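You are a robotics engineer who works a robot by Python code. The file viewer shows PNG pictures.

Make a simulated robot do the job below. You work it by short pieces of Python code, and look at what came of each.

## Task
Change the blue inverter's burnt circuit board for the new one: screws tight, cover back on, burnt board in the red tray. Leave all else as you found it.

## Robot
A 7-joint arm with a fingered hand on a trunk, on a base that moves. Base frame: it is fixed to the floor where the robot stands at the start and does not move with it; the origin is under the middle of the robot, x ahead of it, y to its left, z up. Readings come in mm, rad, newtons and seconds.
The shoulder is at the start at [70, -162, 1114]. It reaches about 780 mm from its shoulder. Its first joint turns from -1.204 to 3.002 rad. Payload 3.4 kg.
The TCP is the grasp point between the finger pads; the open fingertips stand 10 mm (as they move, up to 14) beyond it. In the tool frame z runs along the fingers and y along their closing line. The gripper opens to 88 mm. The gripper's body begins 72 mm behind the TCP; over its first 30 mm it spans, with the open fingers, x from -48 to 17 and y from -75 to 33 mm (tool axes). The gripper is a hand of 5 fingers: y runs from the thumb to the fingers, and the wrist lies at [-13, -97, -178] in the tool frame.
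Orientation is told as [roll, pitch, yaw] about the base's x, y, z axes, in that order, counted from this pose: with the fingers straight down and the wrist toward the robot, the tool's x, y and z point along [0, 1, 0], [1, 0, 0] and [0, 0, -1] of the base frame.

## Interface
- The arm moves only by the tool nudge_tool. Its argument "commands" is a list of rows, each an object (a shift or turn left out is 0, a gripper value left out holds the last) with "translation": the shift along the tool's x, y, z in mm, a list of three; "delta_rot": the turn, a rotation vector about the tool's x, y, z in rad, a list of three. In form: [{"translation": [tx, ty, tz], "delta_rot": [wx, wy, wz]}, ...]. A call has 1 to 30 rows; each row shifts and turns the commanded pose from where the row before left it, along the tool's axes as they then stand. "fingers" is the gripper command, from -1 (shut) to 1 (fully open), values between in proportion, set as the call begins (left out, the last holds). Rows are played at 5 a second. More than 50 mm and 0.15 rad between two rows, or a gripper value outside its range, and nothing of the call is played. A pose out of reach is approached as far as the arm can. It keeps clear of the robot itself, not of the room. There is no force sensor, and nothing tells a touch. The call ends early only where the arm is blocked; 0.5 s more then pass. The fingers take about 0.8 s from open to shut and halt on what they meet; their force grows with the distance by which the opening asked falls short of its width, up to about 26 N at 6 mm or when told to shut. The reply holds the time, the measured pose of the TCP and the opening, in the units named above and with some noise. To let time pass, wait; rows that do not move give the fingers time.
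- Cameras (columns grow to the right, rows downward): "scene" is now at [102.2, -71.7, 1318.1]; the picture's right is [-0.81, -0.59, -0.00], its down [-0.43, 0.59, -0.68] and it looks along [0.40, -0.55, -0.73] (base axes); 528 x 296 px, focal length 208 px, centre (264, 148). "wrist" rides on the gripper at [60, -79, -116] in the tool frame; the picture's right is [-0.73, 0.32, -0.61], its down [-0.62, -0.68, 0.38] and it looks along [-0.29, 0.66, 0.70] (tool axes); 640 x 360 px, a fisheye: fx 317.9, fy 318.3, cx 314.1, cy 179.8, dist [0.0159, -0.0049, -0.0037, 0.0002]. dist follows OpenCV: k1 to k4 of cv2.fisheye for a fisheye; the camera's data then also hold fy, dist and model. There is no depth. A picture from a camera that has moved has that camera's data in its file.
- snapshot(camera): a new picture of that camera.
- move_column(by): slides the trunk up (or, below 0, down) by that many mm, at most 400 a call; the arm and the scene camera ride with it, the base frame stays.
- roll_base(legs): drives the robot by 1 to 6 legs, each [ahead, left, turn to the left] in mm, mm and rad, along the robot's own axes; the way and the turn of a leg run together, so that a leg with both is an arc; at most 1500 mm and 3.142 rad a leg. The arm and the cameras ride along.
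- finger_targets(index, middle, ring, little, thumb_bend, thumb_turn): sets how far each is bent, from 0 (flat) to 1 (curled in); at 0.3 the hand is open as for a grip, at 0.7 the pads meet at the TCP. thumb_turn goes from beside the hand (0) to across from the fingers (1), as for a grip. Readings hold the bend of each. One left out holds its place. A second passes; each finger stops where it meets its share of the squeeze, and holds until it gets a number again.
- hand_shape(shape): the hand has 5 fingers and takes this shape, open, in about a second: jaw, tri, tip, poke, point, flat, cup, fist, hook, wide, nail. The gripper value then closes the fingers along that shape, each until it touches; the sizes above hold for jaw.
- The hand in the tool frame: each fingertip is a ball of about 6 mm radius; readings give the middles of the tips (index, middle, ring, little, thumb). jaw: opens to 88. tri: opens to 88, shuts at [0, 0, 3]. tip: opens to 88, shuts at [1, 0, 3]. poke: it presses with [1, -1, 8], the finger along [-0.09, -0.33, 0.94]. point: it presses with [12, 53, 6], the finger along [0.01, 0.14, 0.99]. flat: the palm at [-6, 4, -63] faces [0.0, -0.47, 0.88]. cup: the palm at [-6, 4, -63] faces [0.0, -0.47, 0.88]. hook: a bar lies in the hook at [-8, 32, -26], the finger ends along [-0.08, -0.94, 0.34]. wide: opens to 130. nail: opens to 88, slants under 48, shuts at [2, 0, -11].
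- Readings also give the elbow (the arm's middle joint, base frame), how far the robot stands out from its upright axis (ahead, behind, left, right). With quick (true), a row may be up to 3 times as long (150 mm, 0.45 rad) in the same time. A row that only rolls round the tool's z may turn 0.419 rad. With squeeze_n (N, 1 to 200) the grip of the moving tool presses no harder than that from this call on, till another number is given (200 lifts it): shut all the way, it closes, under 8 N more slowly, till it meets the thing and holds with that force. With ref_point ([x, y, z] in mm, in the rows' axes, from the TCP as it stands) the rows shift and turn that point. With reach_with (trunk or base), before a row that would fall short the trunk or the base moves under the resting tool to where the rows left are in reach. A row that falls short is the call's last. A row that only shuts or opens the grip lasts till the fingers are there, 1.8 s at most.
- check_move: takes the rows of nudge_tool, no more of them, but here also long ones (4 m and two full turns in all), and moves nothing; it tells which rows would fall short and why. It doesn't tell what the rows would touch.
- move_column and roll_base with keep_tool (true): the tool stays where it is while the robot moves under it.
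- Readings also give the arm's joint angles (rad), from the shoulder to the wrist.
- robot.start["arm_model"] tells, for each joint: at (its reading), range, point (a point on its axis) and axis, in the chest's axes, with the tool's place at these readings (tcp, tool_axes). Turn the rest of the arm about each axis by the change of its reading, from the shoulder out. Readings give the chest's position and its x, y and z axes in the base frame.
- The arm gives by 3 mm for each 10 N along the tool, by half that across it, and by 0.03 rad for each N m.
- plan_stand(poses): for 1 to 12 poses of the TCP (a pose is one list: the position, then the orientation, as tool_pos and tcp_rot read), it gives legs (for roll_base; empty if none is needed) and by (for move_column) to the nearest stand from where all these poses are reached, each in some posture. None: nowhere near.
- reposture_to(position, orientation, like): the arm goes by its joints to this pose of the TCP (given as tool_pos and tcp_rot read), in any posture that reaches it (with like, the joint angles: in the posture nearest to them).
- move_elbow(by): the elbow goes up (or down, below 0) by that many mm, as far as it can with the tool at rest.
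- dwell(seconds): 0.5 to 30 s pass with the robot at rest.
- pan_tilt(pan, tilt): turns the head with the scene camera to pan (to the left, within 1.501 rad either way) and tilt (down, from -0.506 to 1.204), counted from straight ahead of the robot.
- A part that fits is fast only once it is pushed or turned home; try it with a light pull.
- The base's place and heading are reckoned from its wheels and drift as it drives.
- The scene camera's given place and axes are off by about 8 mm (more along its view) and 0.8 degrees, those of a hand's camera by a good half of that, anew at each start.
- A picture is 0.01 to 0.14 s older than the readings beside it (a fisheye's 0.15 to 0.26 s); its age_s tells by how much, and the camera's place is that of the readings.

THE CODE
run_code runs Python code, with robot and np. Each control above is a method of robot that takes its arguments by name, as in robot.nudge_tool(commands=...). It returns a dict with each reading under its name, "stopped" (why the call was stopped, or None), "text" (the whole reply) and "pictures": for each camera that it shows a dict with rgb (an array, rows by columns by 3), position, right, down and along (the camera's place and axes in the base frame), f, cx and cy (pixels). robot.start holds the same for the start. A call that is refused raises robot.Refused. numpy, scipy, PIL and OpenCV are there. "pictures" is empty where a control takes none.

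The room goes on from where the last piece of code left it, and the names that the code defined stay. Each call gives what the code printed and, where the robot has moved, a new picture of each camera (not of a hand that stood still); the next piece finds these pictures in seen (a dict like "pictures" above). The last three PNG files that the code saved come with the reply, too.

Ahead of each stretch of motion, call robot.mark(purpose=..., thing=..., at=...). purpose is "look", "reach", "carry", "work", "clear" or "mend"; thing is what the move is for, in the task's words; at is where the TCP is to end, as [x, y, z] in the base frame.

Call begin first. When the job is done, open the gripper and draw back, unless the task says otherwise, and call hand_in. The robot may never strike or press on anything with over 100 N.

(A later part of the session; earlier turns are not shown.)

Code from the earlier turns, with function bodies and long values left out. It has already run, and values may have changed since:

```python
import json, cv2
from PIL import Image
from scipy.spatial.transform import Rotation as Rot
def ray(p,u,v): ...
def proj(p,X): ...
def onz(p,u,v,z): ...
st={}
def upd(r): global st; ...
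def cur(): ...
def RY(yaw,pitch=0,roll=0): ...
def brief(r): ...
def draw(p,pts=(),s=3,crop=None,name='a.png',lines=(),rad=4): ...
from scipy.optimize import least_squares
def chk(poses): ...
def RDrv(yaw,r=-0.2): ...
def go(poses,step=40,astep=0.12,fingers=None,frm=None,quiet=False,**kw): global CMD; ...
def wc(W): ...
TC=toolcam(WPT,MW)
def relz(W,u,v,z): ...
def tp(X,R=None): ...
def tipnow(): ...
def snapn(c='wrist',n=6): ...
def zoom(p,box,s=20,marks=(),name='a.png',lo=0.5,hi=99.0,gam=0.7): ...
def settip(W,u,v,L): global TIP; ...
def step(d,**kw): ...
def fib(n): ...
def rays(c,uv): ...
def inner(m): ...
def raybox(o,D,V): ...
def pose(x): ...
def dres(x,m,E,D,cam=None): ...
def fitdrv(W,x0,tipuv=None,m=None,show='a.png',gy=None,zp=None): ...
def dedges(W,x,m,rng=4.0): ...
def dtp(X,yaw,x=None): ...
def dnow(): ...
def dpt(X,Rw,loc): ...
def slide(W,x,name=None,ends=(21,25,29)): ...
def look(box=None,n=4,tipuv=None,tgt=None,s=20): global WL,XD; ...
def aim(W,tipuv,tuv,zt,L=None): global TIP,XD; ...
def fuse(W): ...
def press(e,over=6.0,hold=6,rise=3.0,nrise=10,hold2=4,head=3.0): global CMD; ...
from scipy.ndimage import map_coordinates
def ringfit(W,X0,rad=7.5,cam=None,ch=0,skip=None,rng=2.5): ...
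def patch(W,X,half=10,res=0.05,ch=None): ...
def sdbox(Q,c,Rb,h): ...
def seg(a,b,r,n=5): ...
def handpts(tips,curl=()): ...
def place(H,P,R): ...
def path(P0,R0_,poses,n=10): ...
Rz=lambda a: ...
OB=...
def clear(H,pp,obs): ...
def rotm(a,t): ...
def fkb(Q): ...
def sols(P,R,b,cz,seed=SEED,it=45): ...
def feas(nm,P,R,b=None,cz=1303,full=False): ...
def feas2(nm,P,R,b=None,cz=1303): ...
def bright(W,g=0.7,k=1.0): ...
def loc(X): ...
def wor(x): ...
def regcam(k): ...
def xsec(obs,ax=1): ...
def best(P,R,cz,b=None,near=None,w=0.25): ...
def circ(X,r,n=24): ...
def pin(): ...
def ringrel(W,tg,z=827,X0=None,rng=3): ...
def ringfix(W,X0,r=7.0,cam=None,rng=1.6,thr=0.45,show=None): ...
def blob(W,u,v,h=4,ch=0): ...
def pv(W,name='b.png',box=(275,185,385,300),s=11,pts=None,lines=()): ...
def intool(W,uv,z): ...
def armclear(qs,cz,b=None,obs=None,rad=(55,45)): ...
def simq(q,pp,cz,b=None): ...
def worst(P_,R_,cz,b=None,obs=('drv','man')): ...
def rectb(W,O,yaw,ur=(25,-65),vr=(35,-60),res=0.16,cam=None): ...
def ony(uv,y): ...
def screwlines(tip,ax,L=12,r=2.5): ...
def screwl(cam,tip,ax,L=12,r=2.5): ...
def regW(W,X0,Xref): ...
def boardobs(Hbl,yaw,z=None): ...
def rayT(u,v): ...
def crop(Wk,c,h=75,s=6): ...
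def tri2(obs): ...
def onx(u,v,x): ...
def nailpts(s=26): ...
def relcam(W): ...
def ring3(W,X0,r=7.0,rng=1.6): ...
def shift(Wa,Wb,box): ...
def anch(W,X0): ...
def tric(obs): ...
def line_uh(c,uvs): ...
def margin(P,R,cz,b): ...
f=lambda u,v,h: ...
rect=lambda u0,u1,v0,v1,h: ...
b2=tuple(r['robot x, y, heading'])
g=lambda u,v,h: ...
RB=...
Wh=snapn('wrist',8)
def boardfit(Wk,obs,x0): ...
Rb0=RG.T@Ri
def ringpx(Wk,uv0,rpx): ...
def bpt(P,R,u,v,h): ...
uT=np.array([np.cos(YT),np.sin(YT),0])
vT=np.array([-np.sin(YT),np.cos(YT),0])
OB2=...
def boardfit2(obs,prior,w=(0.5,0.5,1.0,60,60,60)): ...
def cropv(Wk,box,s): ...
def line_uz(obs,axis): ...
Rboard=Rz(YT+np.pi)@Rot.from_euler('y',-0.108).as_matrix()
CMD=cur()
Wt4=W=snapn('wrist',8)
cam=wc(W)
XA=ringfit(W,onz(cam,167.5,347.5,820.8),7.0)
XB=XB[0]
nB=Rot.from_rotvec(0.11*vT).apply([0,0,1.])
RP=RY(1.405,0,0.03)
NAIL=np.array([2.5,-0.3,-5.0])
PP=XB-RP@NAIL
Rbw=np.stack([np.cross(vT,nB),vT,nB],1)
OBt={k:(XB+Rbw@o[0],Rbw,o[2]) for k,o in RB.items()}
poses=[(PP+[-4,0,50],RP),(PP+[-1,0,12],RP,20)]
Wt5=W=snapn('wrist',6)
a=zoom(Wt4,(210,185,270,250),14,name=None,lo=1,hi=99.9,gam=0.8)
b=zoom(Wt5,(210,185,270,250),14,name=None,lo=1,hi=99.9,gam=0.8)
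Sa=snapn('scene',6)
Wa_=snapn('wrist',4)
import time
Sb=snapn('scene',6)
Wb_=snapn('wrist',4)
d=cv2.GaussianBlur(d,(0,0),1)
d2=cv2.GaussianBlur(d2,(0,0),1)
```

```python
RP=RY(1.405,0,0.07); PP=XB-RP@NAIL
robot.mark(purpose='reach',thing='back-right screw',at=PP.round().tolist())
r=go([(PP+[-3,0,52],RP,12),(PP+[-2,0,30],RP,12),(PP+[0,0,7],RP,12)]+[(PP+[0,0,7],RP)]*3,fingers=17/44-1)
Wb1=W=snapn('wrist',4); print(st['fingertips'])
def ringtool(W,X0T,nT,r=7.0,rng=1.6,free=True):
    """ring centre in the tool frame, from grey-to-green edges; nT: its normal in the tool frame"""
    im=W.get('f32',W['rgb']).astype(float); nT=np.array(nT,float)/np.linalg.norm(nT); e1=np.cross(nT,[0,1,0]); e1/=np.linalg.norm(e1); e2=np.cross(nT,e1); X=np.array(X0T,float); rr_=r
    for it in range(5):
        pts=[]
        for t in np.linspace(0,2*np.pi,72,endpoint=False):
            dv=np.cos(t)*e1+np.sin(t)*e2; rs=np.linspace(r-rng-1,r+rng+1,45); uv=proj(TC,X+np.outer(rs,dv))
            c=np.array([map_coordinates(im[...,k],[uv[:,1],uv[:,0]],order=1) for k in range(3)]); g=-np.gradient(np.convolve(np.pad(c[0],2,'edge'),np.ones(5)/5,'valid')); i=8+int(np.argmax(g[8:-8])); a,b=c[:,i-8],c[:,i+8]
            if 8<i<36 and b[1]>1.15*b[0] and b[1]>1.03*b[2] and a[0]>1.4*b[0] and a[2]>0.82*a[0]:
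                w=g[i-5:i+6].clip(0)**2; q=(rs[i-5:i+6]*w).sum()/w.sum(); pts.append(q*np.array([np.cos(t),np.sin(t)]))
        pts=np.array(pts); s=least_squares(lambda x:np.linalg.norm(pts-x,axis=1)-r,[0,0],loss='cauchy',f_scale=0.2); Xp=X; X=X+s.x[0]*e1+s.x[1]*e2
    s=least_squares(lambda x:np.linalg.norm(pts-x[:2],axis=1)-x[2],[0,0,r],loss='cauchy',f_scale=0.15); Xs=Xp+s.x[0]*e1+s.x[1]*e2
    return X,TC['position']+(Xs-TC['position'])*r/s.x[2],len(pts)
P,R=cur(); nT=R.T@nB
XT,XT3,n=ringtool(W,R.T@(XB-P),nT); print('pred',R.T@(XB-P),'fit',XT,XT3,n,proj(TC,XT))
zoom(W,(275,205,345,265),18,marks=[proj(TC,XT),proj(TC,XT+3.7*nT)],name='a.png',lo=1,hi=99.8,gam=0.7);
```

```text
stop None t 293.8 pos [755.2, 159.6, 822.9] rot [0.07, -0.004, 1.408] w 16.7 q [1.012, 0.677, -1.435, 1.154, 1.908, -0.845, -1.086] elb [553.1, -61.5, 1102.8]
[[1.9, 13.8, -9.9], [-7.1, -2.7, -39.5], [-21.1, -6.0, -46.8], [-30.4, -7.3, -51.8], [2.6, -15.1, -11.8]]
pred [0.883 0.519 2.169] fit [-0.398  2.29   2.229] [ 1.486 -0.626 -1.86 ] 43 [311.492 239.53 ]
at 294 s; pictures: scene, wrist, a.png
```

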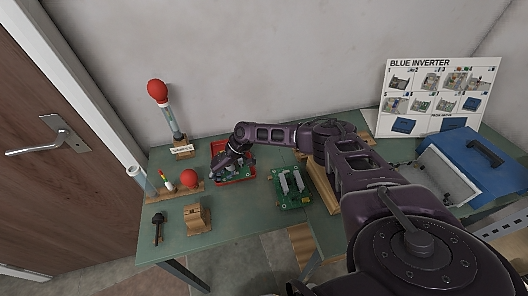

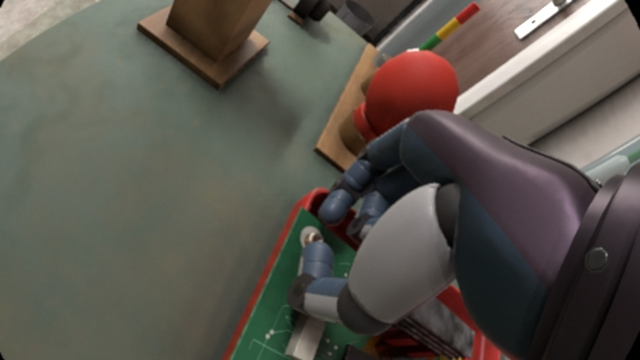

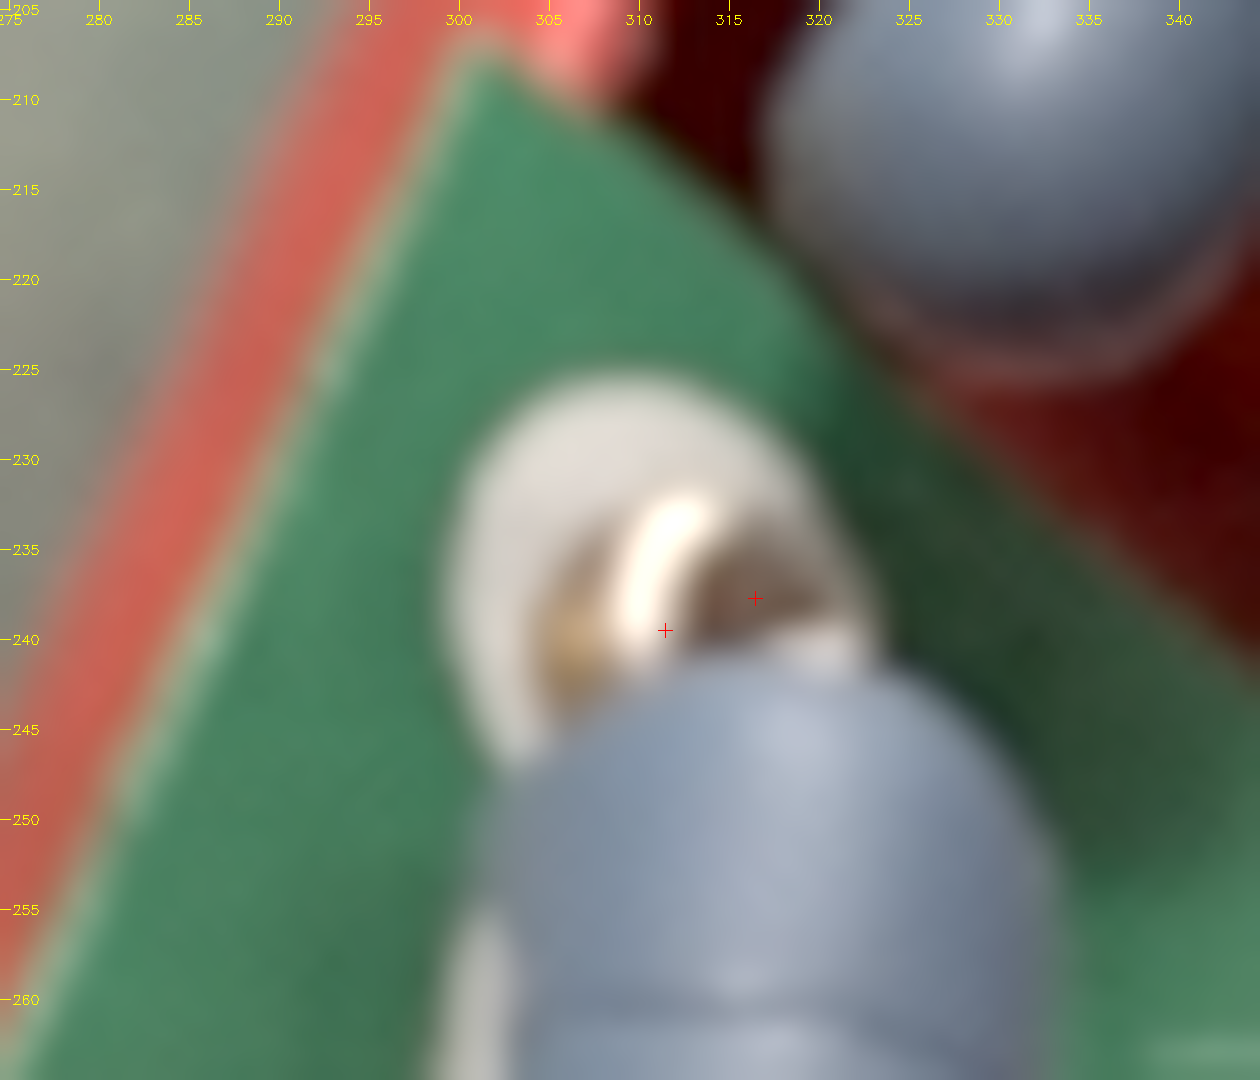

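```python
Wb2=W=snapn('wrist',4); print(st['fingertips'])
a=draw(dict(TC,rgb=bright(W,0.8)['rgb']),st['fingertips'],6,(215,180,375,360),None)
b=draw(dict(TC,rgb=bright(Wh,0.6)['rgb']),[],6,(85,90,245,270),None)
Image.fromarray(np.hstack([a,b])).save('a.png')
```

```text
[[1.9, 13.8, -9.9], [-7.1, -2.7, -39.5], [-21.1, -6.0, -46.8], [-30.4, -7.3, -51.8], [2.6, -15.1, -11.8]]
at 294 s; pictures: a.png
```

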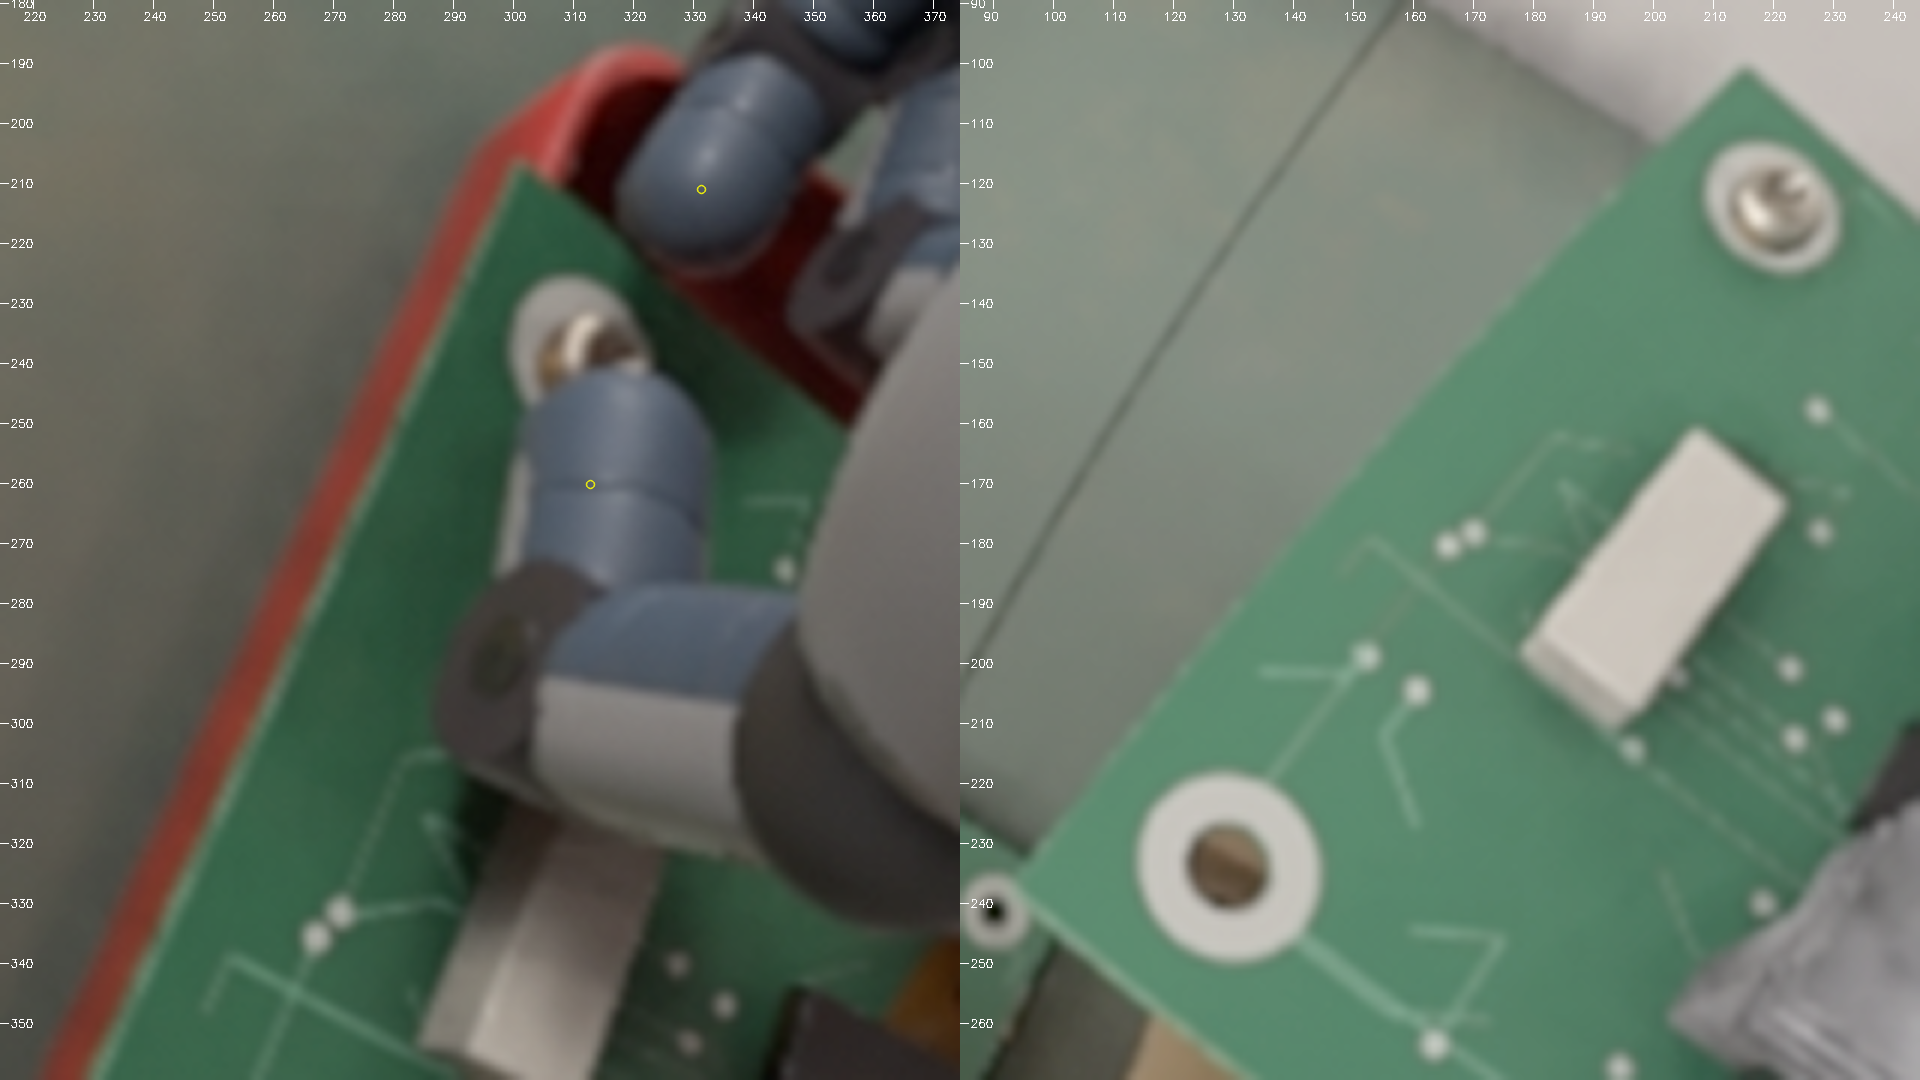

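```python
xh=np.array([0.514,2.024,28.97,-0.005,0,0]); Rh=Rot.from_rotvec(xh[3:]).as_matrix()@Rb0
def blob(Wk,uv,r=3):
    im=Wk['f32'][...,0]; u,v=uv
    for _ in range(4):
        y,x=np.mgrid[int(round(v))-r:int(round(v))+r+1,int(round(u))-r:int(round(u))+r+1]; y=np.clip(y,0,359); s=im[y,x]; w=(s-(s.min()+0.45*(s.max()-s.min()))).clip(0); u,v=(w*x).sum()/w.sum(),(w*y).sum()/w.sum()
    return np.array([u,v])
def onboard(uv):
    o,d=ray(TC,*uv); n=Rh[:,2]; Q=o+d*((xh[:3]-o)@n)/(d@n); return Rh.T@(Q-xh[:3])+[68,-40.5,0]
pairs=[((166,180.5),(267,335.5)),((170,178.3),(271,331.3)),((227.3,158),(345,274)),((222.7,201),(327.3,340)),((230,209.5),(335,347)),((223.5,212.5),(329.3,353))]
VIA=[onboard(blob(Wh,p,2)) for p,q in pairs]; print(np.round(VIA,1))
obs=[(v_,blob(W,q,2)) for v_,(p,q) in zip(VIA,pairs)]+[((136,-81,0),np.array([311.5,239.5])),((148,-93,0),np.array([301.3,205.8]))]
def pnp(obs,Rinit,Xinit,org,wr=30):
    def res(x):
        Rb_=Rot.from_rotvec(x[3:]).as_matrix()@Rinit; return np.concatenate([proj(TC,x[:3]+Rb_@(np.array(p)-org))-uv for p,uv in obs]+[x[3:]*wr])
    s=least_squares(res,np.r_[Xinit,0,0,0]); return s.x,s.fun.round(1)
P,R=cur(); x,e=pnp(obs,R.T@Rboard,R.T@(XB-P),np.array([136,-81,0])); print(x,e)
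x,e=pnp(obs[:6]+obs[7:],R.T@Rboard,R.T@(XB-P),np.array([136,-81,0])); print(x,e,proj(TC,x[:3]))
```

```text
[[138.1 -32.1   0. ]
 [137.3 -34.4  -0. ]
 [120.4 -66.4   0. ]
 [108.9 -43.4  -0. ]
 [103.2 -42.1   0. ]
 [105.2 -38.3  -0. ]]
[ 2.    -0.932 -5.116 -0.072 -0.05  -0.01 ] [ -0.3  -0.5  -0.2  -0.6 -16.2   8.1   3.   -1.1   3.4  -0.8   3.1  -0.8   3.6  -1.3   3.7  -2.9  -2.2  -1.5  -0.3]
[ 1.993 -0.983 -6.275 -0.089 -0.044 -0.006] [ -0.2  -0.7  -0.1  -0.8 -15.2   8.    3.2  -1.1   3.5  -0.7   3.2  -0.7   5.6  -3.9  -2.7  -1.3  -0.2] [316.602 237.692]
at 294 s; pictures: none, as the robot has not moved
```

```python
obs2=obs[:2]+obs[3:]
x,e=pnp(obs2,R.T@Rboard,R.T@(XB-P),np.array([136,-81,0])); print(x,e,proj(TC,x[:3]))
x2,e=pnp(obs2[:5]+obs2[6:],R.T@Rboard,R.T@(XB-P),np.array([136,-81,0])); print(x2,e,proj(TC,x2[:3]))
print('world',P+R@x[:3],XB)
```

```text
[ 1.938 -1.182 -2.35   0.002  0.006 -0.004] [-0.  -0.  -0.2 -0.1 -0.  -0.3 -0.   0.1  0.3 -0.  -0.2  0.7  0.1 -0.4  0.   0.2 -0.1] [311.318 240.214]
[ 1.682 -1.09  -1.923  0.002  0.004 -0.004] [ 0.   0.  -0.1 -0.  -0.1 -0.2 -0.1  0.2  0.2  0.   0.1  0.1  0.1  0.1 -0.1] [311.23  240.589]
world [753.262 158.71  825.375] [754.266 160.288 820.8  ]
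at 294 s; pictures: none, as the robot has not moved
```

```python
upd(robot.dwell(seconds=0.5)); brief(st); print(st['fingertips'],st['bend'])
Wb3=W=snapn('wrist',4); P,R=cur()
VI=[VIA[i] for i in (0,1,3,4,5)]
def oldpose(W,x0,Rinit):
    Rb_=Rot.from_rotvec(x0[3:]).as_matrix()@Rinit; org=np.array([136,-81,0]); ob=[]
    for v_ in VI:
        uv=proj(TC,x0[:3]+Rb_@(v_-org))
        if uv[1]<356: ob.append((v_,blob(W,uv,2)))
    XT,_,n=ringtool(W,x0[:3],Rb_[:,2]); ob.append((org,proj(TC,XT)))
    return pnp(ob,Rinit,x0[:3],org)
x3,e=oldpose(W,x2,R.T@Rboard); print(x3,e)
a=zoom(Wb2,(285,195,350,275),13,name=None,lo=1,hi=99.8,gam=0.7); b=zoom(W,(285,195,350,275),13,marks=[proj(TC,x3[:3]),proj(TC,st['fingertips'][0]),proj(TC,st['fingertips'][4])],name=None,lo=1,hi=99.8,gam=0.7); Image.fromarray(np.hstack([a,b])).save('a.png')
```

```text
stop None t 294.3 pos [755.2, 159.5, 823.0] rot [0.07, -0.004, 1.408] w 16.8 q [1.012, 0.679, -1.435, 1.155, 1.906, -0.845, -1.086] elb [553.1, -61.5, 1102.8]
[[1.9, 13.8, -9.9], [-6.7, -3.3, -38.5], [-21.1, -6.0, -46.8], [-31.0, -7.1, -52.3], [2.6, -15.1, -11.8]] [0.72, 0.93, 0.95, 0.96, 0.5, 1.0]
[ 1.93  -1.016 -2.607 -0.005  0.007 -0.005] [-0.1  0.2  0.1 -0.3  0.1 -0.1  0.1  0.1 -0.   0.  -0.1  0.1 -0.2  0.2 -0.1]
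at 294 s; pictures: scene, wrist, a.png
```

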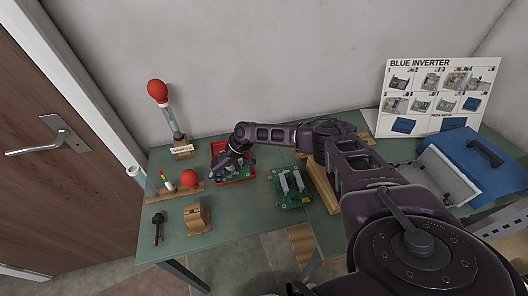

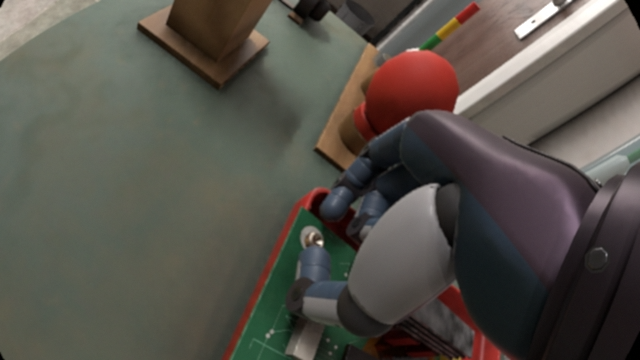

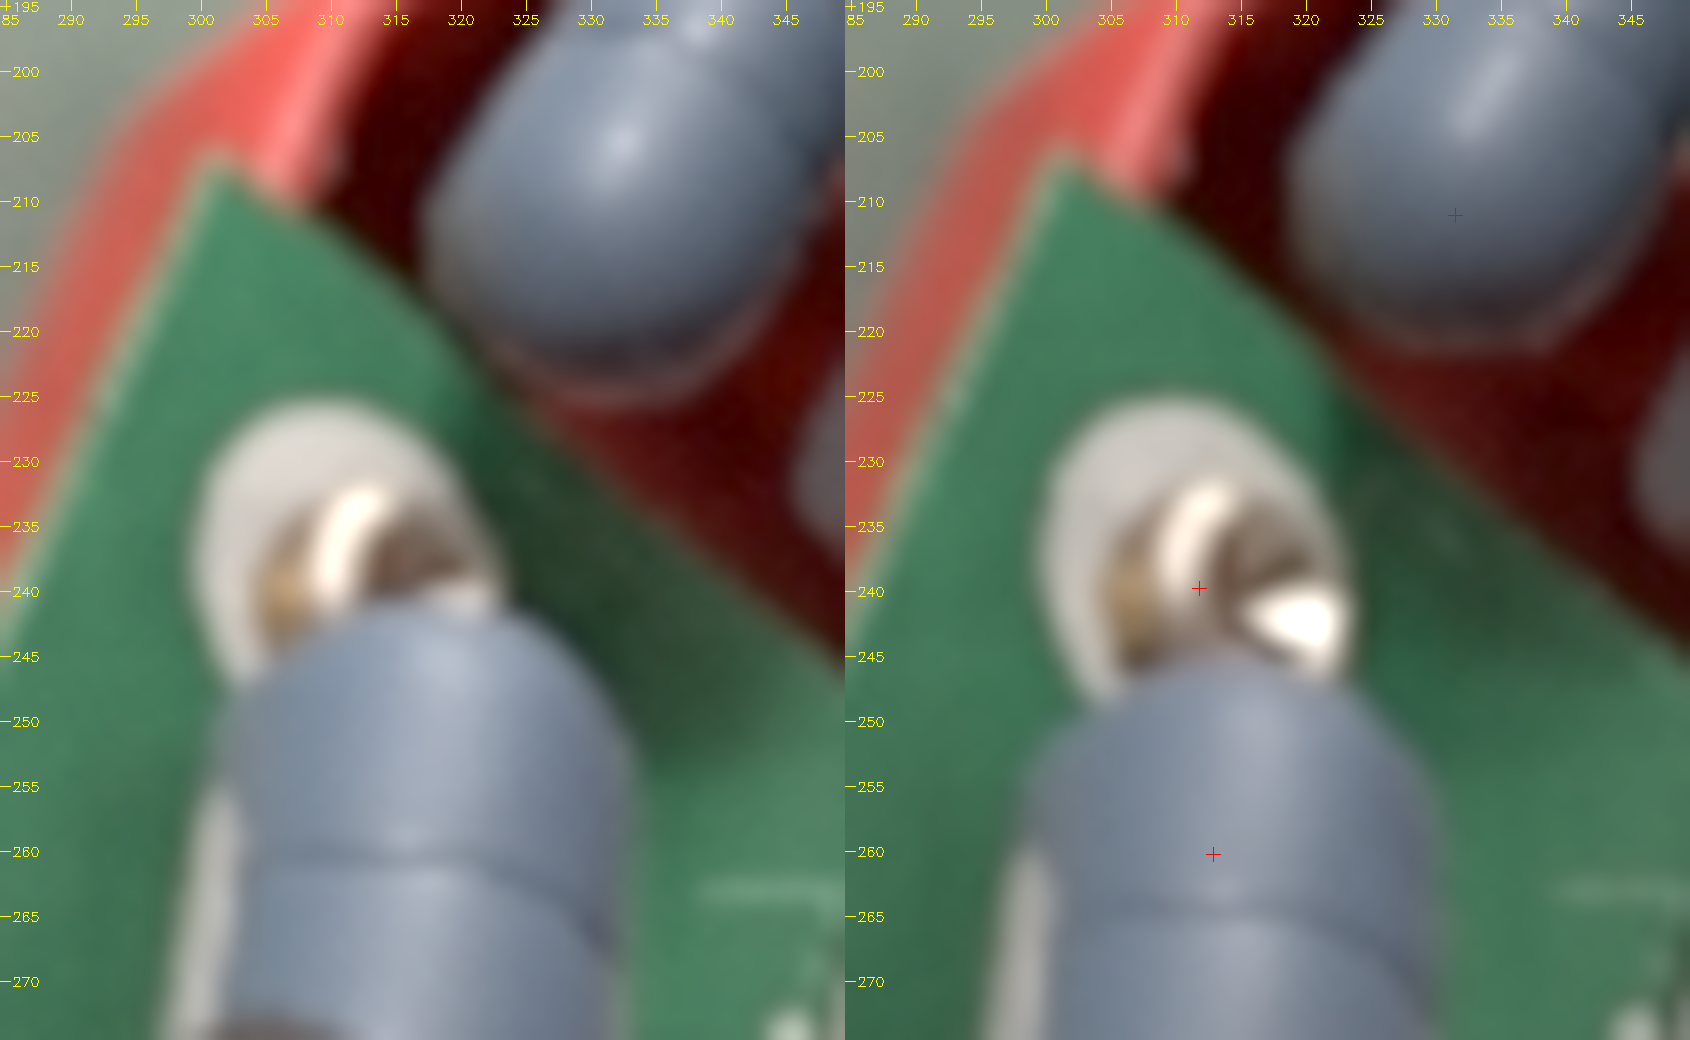

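```python
Pb=CMD[0]+RP@np.array([-0.8,-0.6,2.7])
r=go([(Pb,RP),(Pb,RP),(Pb,RP),(Pb,RP)],fingers=13/44-1); print(st['fingertips'],st['bend'])
Wb4=W=snapn('wrist',4); P,R=cur()
x4,e=oldpose(W,x3+[0.8,0.6,-2.5,0,0,0],R.T@Rboard); print(x4,e)
zoom(W,(285,195,350,275),13,marks=[proj(TC,x4[:3]),proj(TC,st['fingertips'][0]),proj(TC,st['fingertips'][4])],name='a.png',lo=1,hi=99.8,gam=0.7);
```

```text
stop None t 295.6 pos [755.4, 159.9, 820.3] rot [0.068, -0.004, 1.408] w 12.6 q [1.009, 0.67, -1.431, 1.138, 1.909, -0.846, -1.098] elb [555.8, -63.8, 1104.1]
[[1.6, 12.1, -10.0], [-6.7, -2.9, -40.4], [-21.1, -6.0, -46.8], [-31.0, -7.1, -52.3], [2.3, -14.1, -10.7]] [0.73, 0.93, 0.95, 0.96, 0.5, 1.0]
[ 2.208 -0.486 -2.859  0.03   0.022  0.015] [-2.3  2.2  1.6 -1.8  0.3 -0.5 -0.2 -0.2  0.2 -0.3  0.4  0.5  0.9  0.6  0.4]
at 296 s; pictures: scene, wrist, a.png
```

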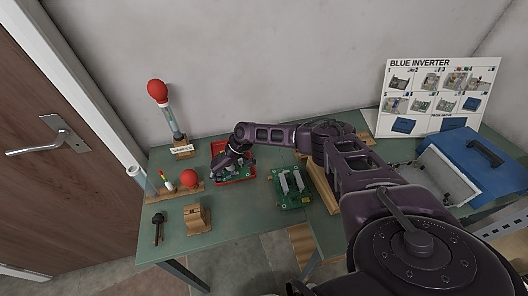

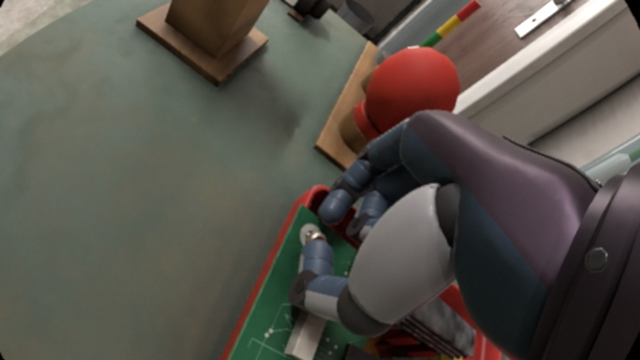

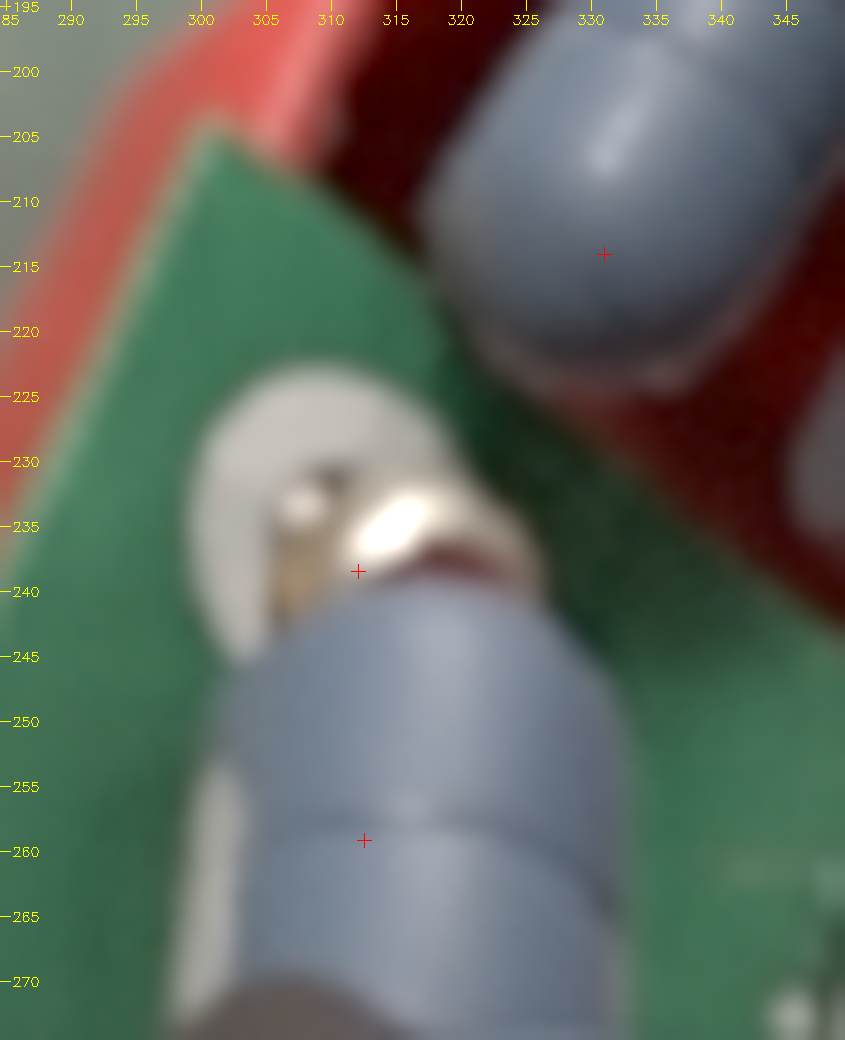

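```python
upd(robot.dwell(seconds=0.5)); brief(st); print(st['fingertips'],st['bend'])
Wb5=W=snapn('wrist',4); P,R=cur()
def oldpose(W,x0,Rinit):
    org=np.array([136,-81,0]); x=np.array(x0,float)
    for it in range(2):
        Rb_=Rot.from_rotvec(x[3:]).as_matrix()@Rinit; ob=[]
        XT,_,n=ringtool(W,x[:3],Rb_[:,2]); c=proj(TC,XT); off=c-proj(TC,x[:3])
        for v_ in VI[2:]:
            uv=proj(TC,x[:3]+Rb_@(v_-org))+off
            if uv[1]<356: ob.append((v_,blob(W,uv,2)))
        vm=(VI[0]+VI[1])/2; uv=proj(TC,x[:3]+Rb_@(vm-org))+off; ob.append((vm,blob(W,uv,5)))
        ob.append((org,c)); x,e=pnp(ob,Rinit,x[:3],org)
    return x,e
print(oldpose(Wb3,x3,R.T@Rboard))
x5,e=oldpose(W,np.r_[2.5,-0.5,-4.5,x3[3:]],R.T@Rboard); print(x5,e)
zoom(W,(285,195,350,275),13,marks=[proj(TC,x5[:3]),proj(TC,st['fingertips'][0]),proj(TC,st['fingertips'][4])],name='a.png',lo=1,hi=99.8,gam=0.7);
```

```text
stop None t 296.1 pos [755.3, 160.1, 820.3] rot [0.068, -0.003, 1.408] w 13.3 q [1.009, 0.67, -1.431, 1.138, 1.909, -0.846, -1.098] elb [557.5, -60.6, 1100.3]
[[1.6, 12.1, -10.0], [-6.7, -2.9, -40.4], [-20.5, -5.6, -45.7], [-29.9, -7.2, -51.7], [1.6, -12.8, -10.5]] [0.73, 0.93, 0.95, 0.96, 0.5, 1.0]
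(array([ 1.915, -1.049, -2.637, -0.009,  0.002, -0.006]), array([ 0. , -0. ,  0.1,  0.1, -0. ,  0.1,  0.1, -0.2, -0.1, -0. , -0.3,  0.1, -0.2]))
[ 3.208 -1.345 -4.703 -0.009  0.005 -0.006] [-0.   0.1  0.   0.   0.1  0.1  0.  -0.2 -0.1  0.  -0.3  0.1 -0.2]
at 296 s; pictures: scene, wrist, a.png
```

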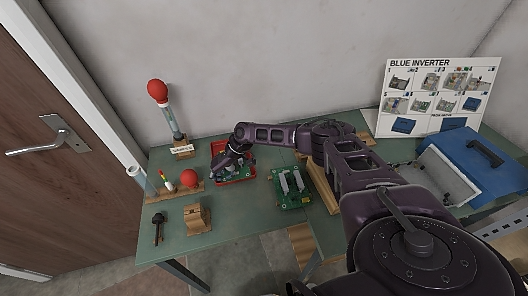

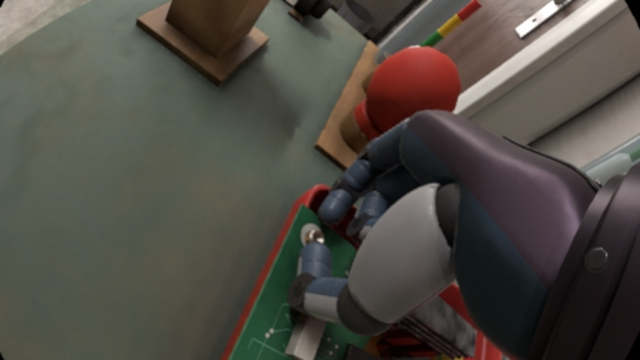

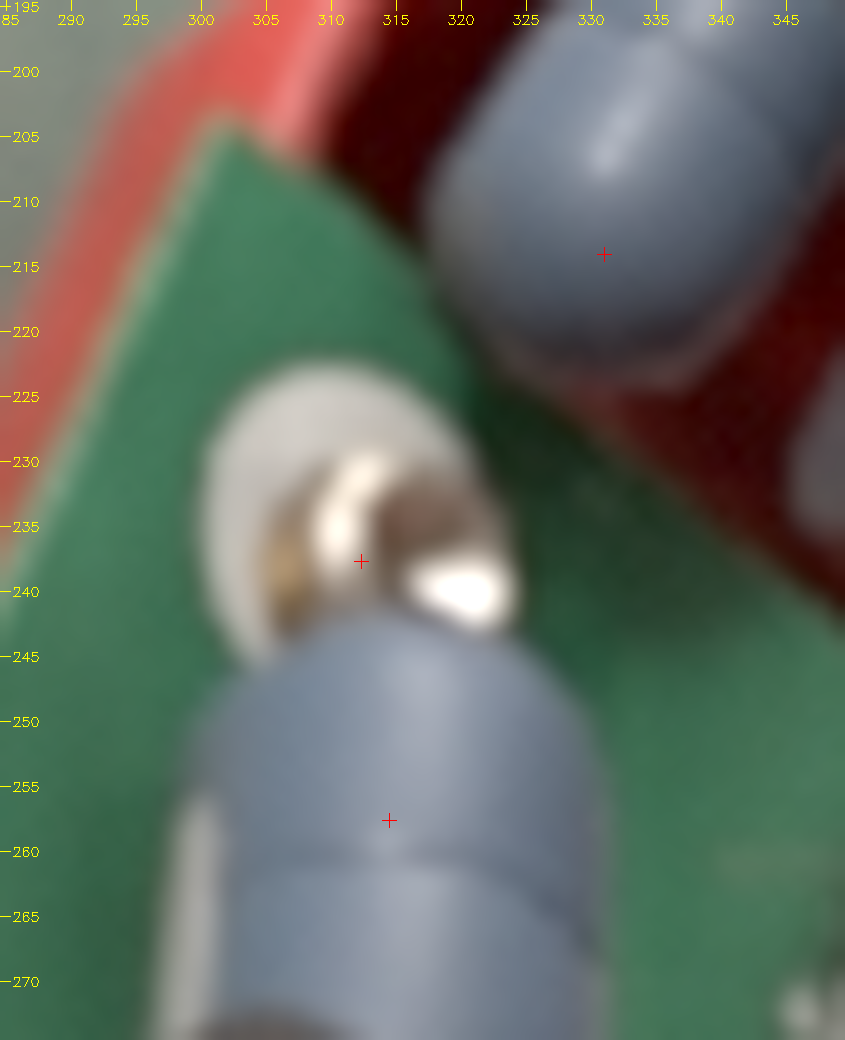

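```python
Pb2=CMD[0]-0.4*nB
r=go([(Pb2,RP)]*3,fingers=-1,squeeze_n=5); print(st['fingertips'],st['bend'])
Wb6=snapn('wrist',2)
Pb3=Pb2+6*nB
r=go([(Pb3,RP,3),(Pb3,RP),(Pb3,RP)]); print(st['fingertips'],st['bend'])
Wb7=W=snapn('wrist',2)
a=zoom(Wb6,(285,205,345,265),15,name=None,lo=1,hi=99.8,gam=0.7); b=zoom(W,(285,205,345,265),15,name=None,lo=1,hi=99.8,gam=0.7); Image.fromarray(np.hstack([a,b])).save('a.png')
```

```text
stop None t 297.5 pos [755.3, 159.8, 820.2] rot [0.071, -0.006, 1.408] w 4.7 q [1.009, 0.668, -1.431, 1.136, 1.911, -0.848, -1.098] elb [553.6, -62.9, 1101.9]
[[2.8, 7.3, -10.8], [-7.1, -2.0, -45.1], [-20.9, -6.2, -50.2], [-30.8, -7.1, -54.9], [2.2, -10.3, -12.4]] [0.75, 0.97, 0.98, 0.99, 0.5, 1.0]
stop None t 298.6 pos [756.5, 159.6, 823.8] rot [0.072, -0.005, 1.408] w 4.7 q [1.018, 0.675, -1.431, 1.148, 1.906, -0.853, -1.086] elb [556.7, -61.0, 1103.0]
[[2.8, 7.3, -10.8], [-7.1, -2.0, -45.1], [-21.1, -5.2, -50.8], [-29.6, -5.6, -55.9], [2.2, -10.3, -12.4]] [0.75, 0.97, 0.98, 0.99, 0.5, 1.0]
at 299 s; pictures: scene, wrist, a.png
```

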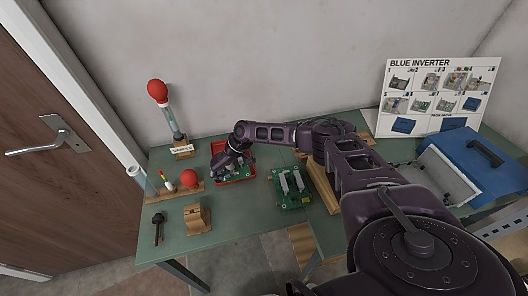

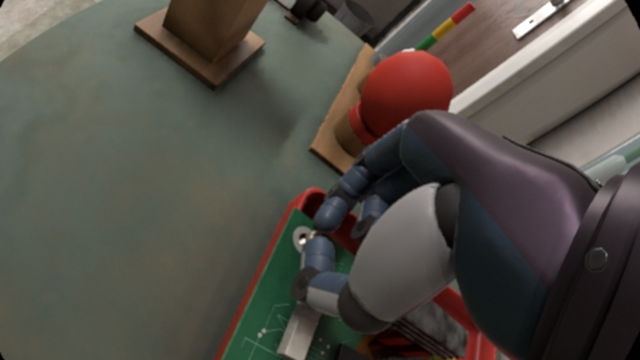

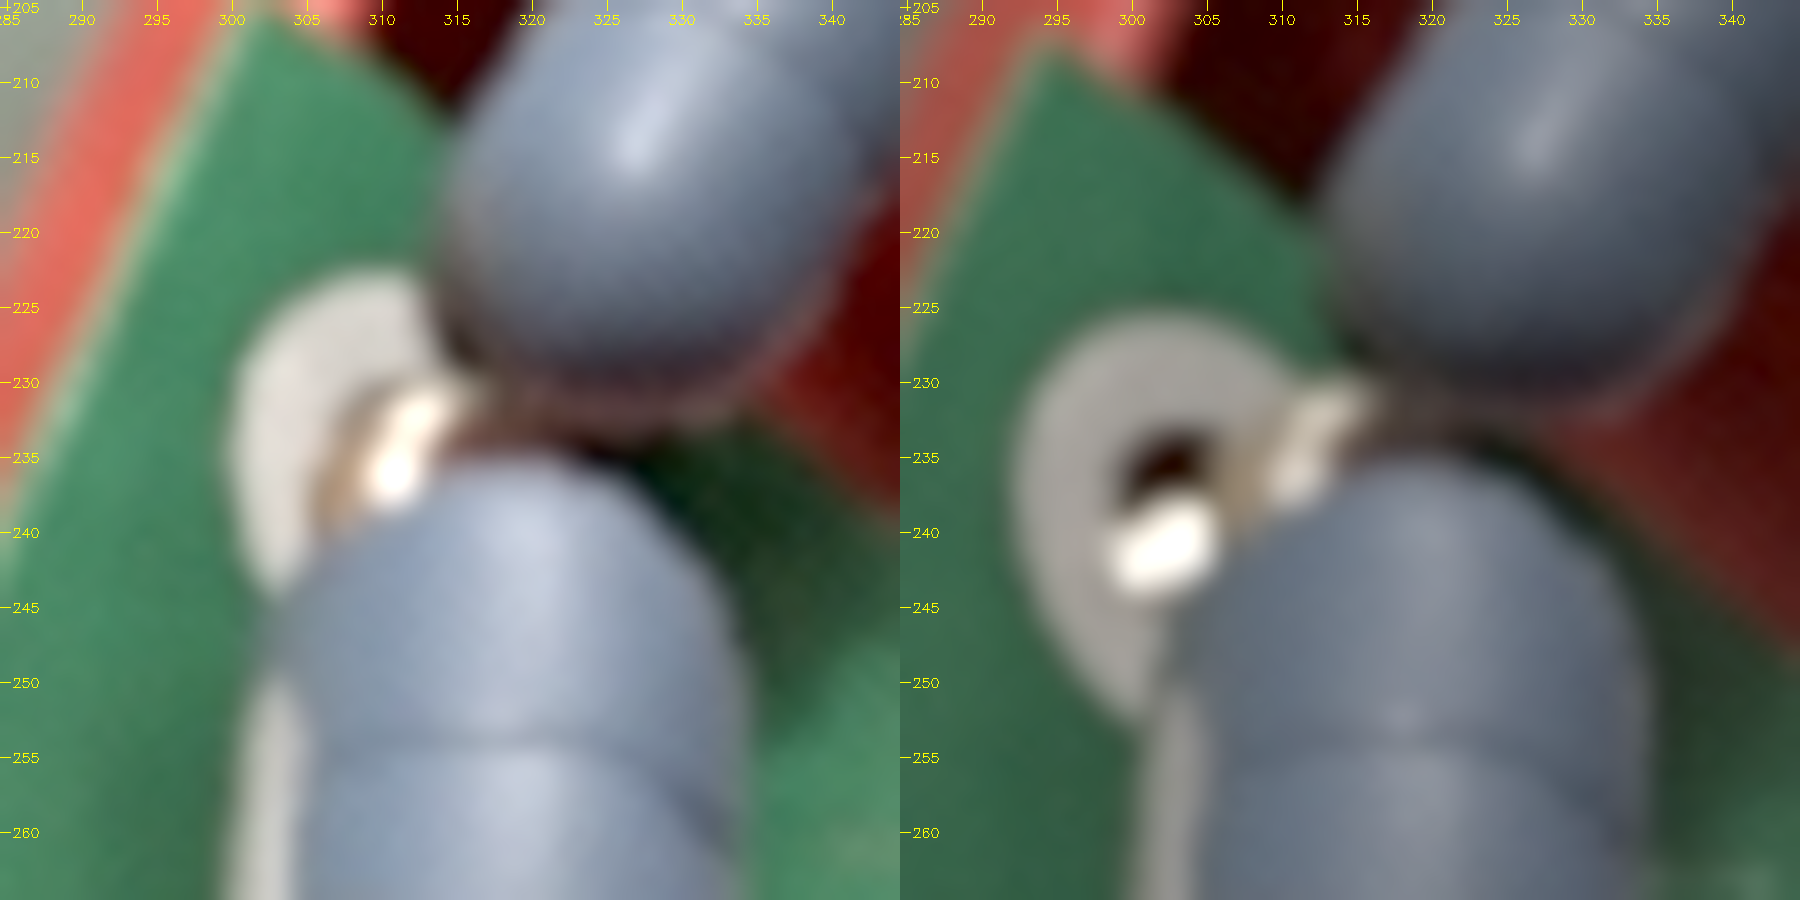

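```python
YN=-0.195; RN=Rz(YN); BLn=np.array([723.8,-11.65,813.3]); BRn=BLn+RN@[0,-81,0]; FLn=BLn+RN@[-136,0,0]; print(BRn,FLn)
fb=lambda u,v,h:BRn+RN@[u,v,h]
NO={'fin':(fb(-68,14.2,26),RN,np.array([34,8.3,8.5])),'stem':(fb(-68,14.2,9),RN,np.array([34,3.5,9])),'fin2':(fb(-68,67,26),RN,np.array([34,8.3,8.5])),'conn':(fb(-13.5,41,3),RN,np.array([5.3,12,3])),'blk':OB['blk'],'man':OB['man'],'drv':OB['drv'],'slide':OB['slide']}
tipT=np.array([3.6,-1.5,7.3]); Hh=nailpts(17.5); Hh=np.vstack([Hh,seg((-13,-50,-100),(-13,-97,-178),36),seg((-13,-97,-178),(-13,-97,-178),45,1)])
for yaw in (-1.2,-1.0,-0.8,-0.6,-0.4,-0.3,-0.2,-0.1,0,0.1):
  for pitch,roll in ((0,-0.04),(0,-0.2),(-0.15,-0.1)):
    R=RY(yaw,pitch,roll); P=BRn+[0,0,-6]-R@tipT; HP=place(Hh,P,R)
    d={k:round(float((sdbox(HP,*o_)-Hh[:,3]).min()),1) for k,o_ in NO.items()}; d={k:v for k,v in d.items() if v<25}
    ms=[margin(P,R,cz,b2) for cz in (1237,1350)]
    print(yaw,pitch,roll,d,[None if m is None else round(m[0],2) for m in ms])
```

```text
[708.105 -91.115 813.3  ] [590.378  14.702 813.3  ]
-1.2 0 -0.04 {'fin': 5.6, 'stem': 11.3, 'conn': 5.8, 'blk': -10.0, 'man': 17.4} [np.float64(0.22), np.float64(0.37)]
-1.2 0 -0.2 {'fin': 12.3, 'stem': 15.0, 'conn': 4.7, 'blk': -6.4} [np.float64(0.18), np.float64(0.36)]
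-1.2 -0.15 -0.1 {'fin': 5.4, 'stem': 11.8, 'fin2': 17.1, 'conn': 0.4, 'blk': -2.6, 'man': 24.8} [np.float64(0.17), np.float64(0.37)]
-1.0 0 -0.04 {'fin': 1.5, 'stem': 6.9, 'conn': 7.7, 'blk': -12.3, 'man': 21.3} [np.float64(0.25), np.float64(0.45)]
-1.0 0 -0.2 {'fin': 6.6, 'stem': 10.0, 'fin2': 24.4, 'conn': 5.9, 'blk': -7.4} [np.float64(0.2), np.float64(0.39)]
-1.0 -0.15 -0.1 {'fin': -1.9, 'stem': 5.7, 'fin2': 18.9, 'conn': 2.4, 'blk': -5.3} [np.float64(0.25), np.float64(0.44)]
-0.8 0 -0.04 {'fin': -1.2, 'stem': 3.6, 'conn': 10.9, 'blk': -11.3, 'man': 22.5} [np.float64(0.33), np.float64(0.52)]
-0.8 0 -0.2 {'fin': 1.9, 'stem': 5.8, 'conn': 8.2, 'blk': -6.0} [np.float64(0.26), np.float64(0.43)]
-0.8 -0.15 -0.1 {'fin': -7.8, 'stem': 0.3, 'fin2': 23.4, 'conn': 6.5, 'blk': -6.3} [np.float64(0.29), np.float64(0.53)]
-0.6 0 -0.04 {'fin': -2.8, 'stem': 1.2, 'conn': 15.0, 'blk': -5.7, 'man': 20.9} [np.float64(0.43), np.float64(0.62)]
-0.6 0 -0.2 {'fin': -1.2, 'stem': 2.7, 'conn': 11.7, 'blk': 0.2} [np.float64(0.32), np.float64(0.49)]
-0.6 -0.15 -0.1 {'fin': -9.3, 'stem': -2.8, 'conn': 11.7, 'blk': -5.4} [np.float64(0.34), np.float64(0.62)]
-0.4 0 -0.04 {'fin': -3.4, 'stem': 1.6, 'conn': 19.6, 'blk': -2.8, 'man': 16.7} [np.float64(0.57), np.float64(0.75)]
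-0.4 0 -0.2 {'fin': -3.1, 'stem': 0.7, 'conn': 16.1, 'blk': 3.9} [np.float64(0.41), np.float64(0.59)]
-0.4 -0.15 -0.1 {'fin': -9.3, 'stem': -3.4, 'conn': 17.1, 'blk': -0.2, 'man': 21.9} [np.float64(0.4), np.float64(0.73)]
-0.3 0 -0.04 {'fin': -2.6, 'stem': 3.1, 'conn': 22.0, 'blk': -1.6, 'man': 13.9, 'drv': 21.3} [np.float64(0.63), np.float64(0.82)]
-0.3 0 -0.2 {'fin': -3.6, 'stem': 1.0, 'conn': 18.4, 'blk': 5.2} [np.float64(0.47), np.float64(0.65)]
-0.3 -0.15 -0.1 {'fin': -9.2, 'stem': -1.2, 'conn': 19.9, 'blk': 0.7, 'man': 19.4} [np.float64(0.48), np.float64(0.78)]
-0.2 0 -0.04 {'fin': -1.0, 'stem': 5.1, 'conn': 23.7, 'blk': -0.9, 'man': 9.5, 'drv': 12.5} [np.float64(0.72), np.float64(0.9)]
-0.2 0 -0.2 {'fin': -3.9, 'stem': 2.2, 'conn': 20.8, 'blk': 5.8} [np.float64(0.53), np.float64(0.71)]
-0.2 -0.15 -0.1 {'fin': -7.2, 'stem': 1.6, 'conn': 22.3, 'blk': 1.6, 'man': 15.4, 'drv': 19.3} [np.float64(0.58), np.float64(0.85)]
-0.1 0 -0.04 {'fin': 1.1, 'stem': 7.4, 'conn': 24.5, 'blk': -0.0, 'man': 4.6, 'drv': 4.5} [np.float64(0.8), np.float64(0.99)]
-0.1 0 -0.2 {'fin': -3.7, 'stem': 4.0, 'conn': 21.6, 'blk': 7.1, 'man': 21.9} [np.float64(0.61), np.float64(0.78)]
-0.1 -0.15 -0.1 {'fin': -4.0, 'stem': 4.6, 'conn': 23.4, 'blk': 1.9, 'man': 11.6, 'drv': 7.1} [np.float64(0.68), np.float64(0.93)]
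0 0 -0.04 {'fin': 3.6, 'stem': 9.9, 'blk': 0.3, 'man': -4.0, 'drv': -2.2} [np.float64(0.84), np.float64(1.08)]
0 0 -0.2 {'fin': -2.4, 'stem': 6.2, 'conn': 22.3, 'blk': 8.8, 'man': 17.1, 'drv': 21.5} [np.float64(0.68), np.float64(0.86)]
0 -0.15 -0.1 {'fin': -0.5, 'stem': 7.8, 'conn': 24.4, 'blk': 2.4, 'man': 6.1, 'drv': -5.1, 'slide': 20.8} [np.float64(0.77), np.float64(1.03)]
0.1 0 -0.04 {'fin': 6.3, 'stem': 12.5, 'blk': 0.8, 'man': -13.4, 'drv': -6.6} [np.float64(0.87), np.float64(1.16)]
0.1 0 -0.2 {'fin': -0.4, 'stem': 8.7, 'conn': 23.1, 'blk': 10.3, 'man': 12.2, 'drv': 12.4} [np.float64(0.77), np.float64(0.95)]
0.1 -0.15 -0.1 {'fin': 3.1, 'stem': 10.8, 'conn': 24.8, 'blk': 2.1, 'man': -0.3, 'drv': -17.1, 'slide': 18.0} [np.float64(0.8), np.float64(1.13)]
at 299 s; pictures: none, as the robot has not moved
```

```python
res=[]
for yaw in np.arange(-0.3,0.31,0.05):
  for pitch in (0,0.05,0.1,0.15,0.2):
    for roll in (-0.1,-0.15,-0.2,-0.25):
        R=RY(yaw,pitch,roll); P=BRn+[0,0,-5]-R@tipT; HP=place(Hh,P,R)
        d={k:float((sdbox(HP,*o_)-Hh[:,3]).min()) for k,o_ in NO.items()}
        ax_=R@np.array([0.04,0,1.]); tilt=np.degrees(np.arccos(-ax_[2]/np.linalg.norm(ax_)))
        res.append((min(d['fin'],d['stem'],d['blk']-2,d['man']-10,d['drv']-10)-0.25*tilt,round(yaw,2),pitch,roll,round(tilt),{k:round(v,1) for k,v in d.items() if v<30}))
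res.sort(key=lambda t:-t[0]); [print(r_) for r_ in res[:6]]
print(OB['blk'],OB['man'],OB['drv'])
```

```text
(np.float64(2.799850352893133), np.float64(-0.05), 0.2, -0.15, 13, {'fin': 6.1, 'stem': 10.0, 'conn': 23.2, 'blk': 10.7, 'man': 18.2})
(np.float64(2.736094846519901), np.float64(0.1), 0.2, -0.2, 15, {'fin': 6.4, 'stem': 11.3, 'conn': 22.8, 'blk': 17.2, 'man': 18.7})
(np.float64(2.579178737540274), np.float64(0.25), 0.2, -0.25, 17, {'fin': 6.7, 'stem': 12.8, 'conn': 21.7, 'blk': 23.4, 'man': 18.4})
(np.float64(2.3670634761441005), np.float64(-0.1), 0.2, -0.15, 13, {'fin': 5.6, 'stem': 9.3, 'conn': 23.0, 'blk': 9.3, 'man': 20.1})
(np.float64(2.2102516181520833), np.float64(-0.0), 0.15, -0.15, 11, {'fin': 4.9, 'stem': 9.7, 'conn': 23.4, 'blk': 10.1, 'man': 14.9})
(np.float64(2.198680600282062), np.float64(0.05), 0.2, -0.2, 15, {'fin': 5.9, 'stem': 10.5, 'conn': 22.7, 'blk': 15.9, 'man': 21.5})
(array([ 603., -152.,  835.]), array([[ 0.988,  0.154,  0.   ],
       [-0.154,  0.988, -0.   ],
       [-0.   ,  0.   ,  1.   ]]), array([100,  34,  35])) (array([ 641., -154.,  935.]), array([[1., 0., 0.],
       [0., 1., 0.],
       [0., 0., 1.]]), array([15, 15, 62])) (array([ 557.819, -146.936,  975.67 ]), array([[ 0.105,  0.994, -0.015],
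       [ 0.994, -0.105,  0.017],
       [ 0.016, -0.017, -1.   ]]), array([20.6, 20.6, 53. ]))
at 299 s; pictures: none, as the robot has not moved
```

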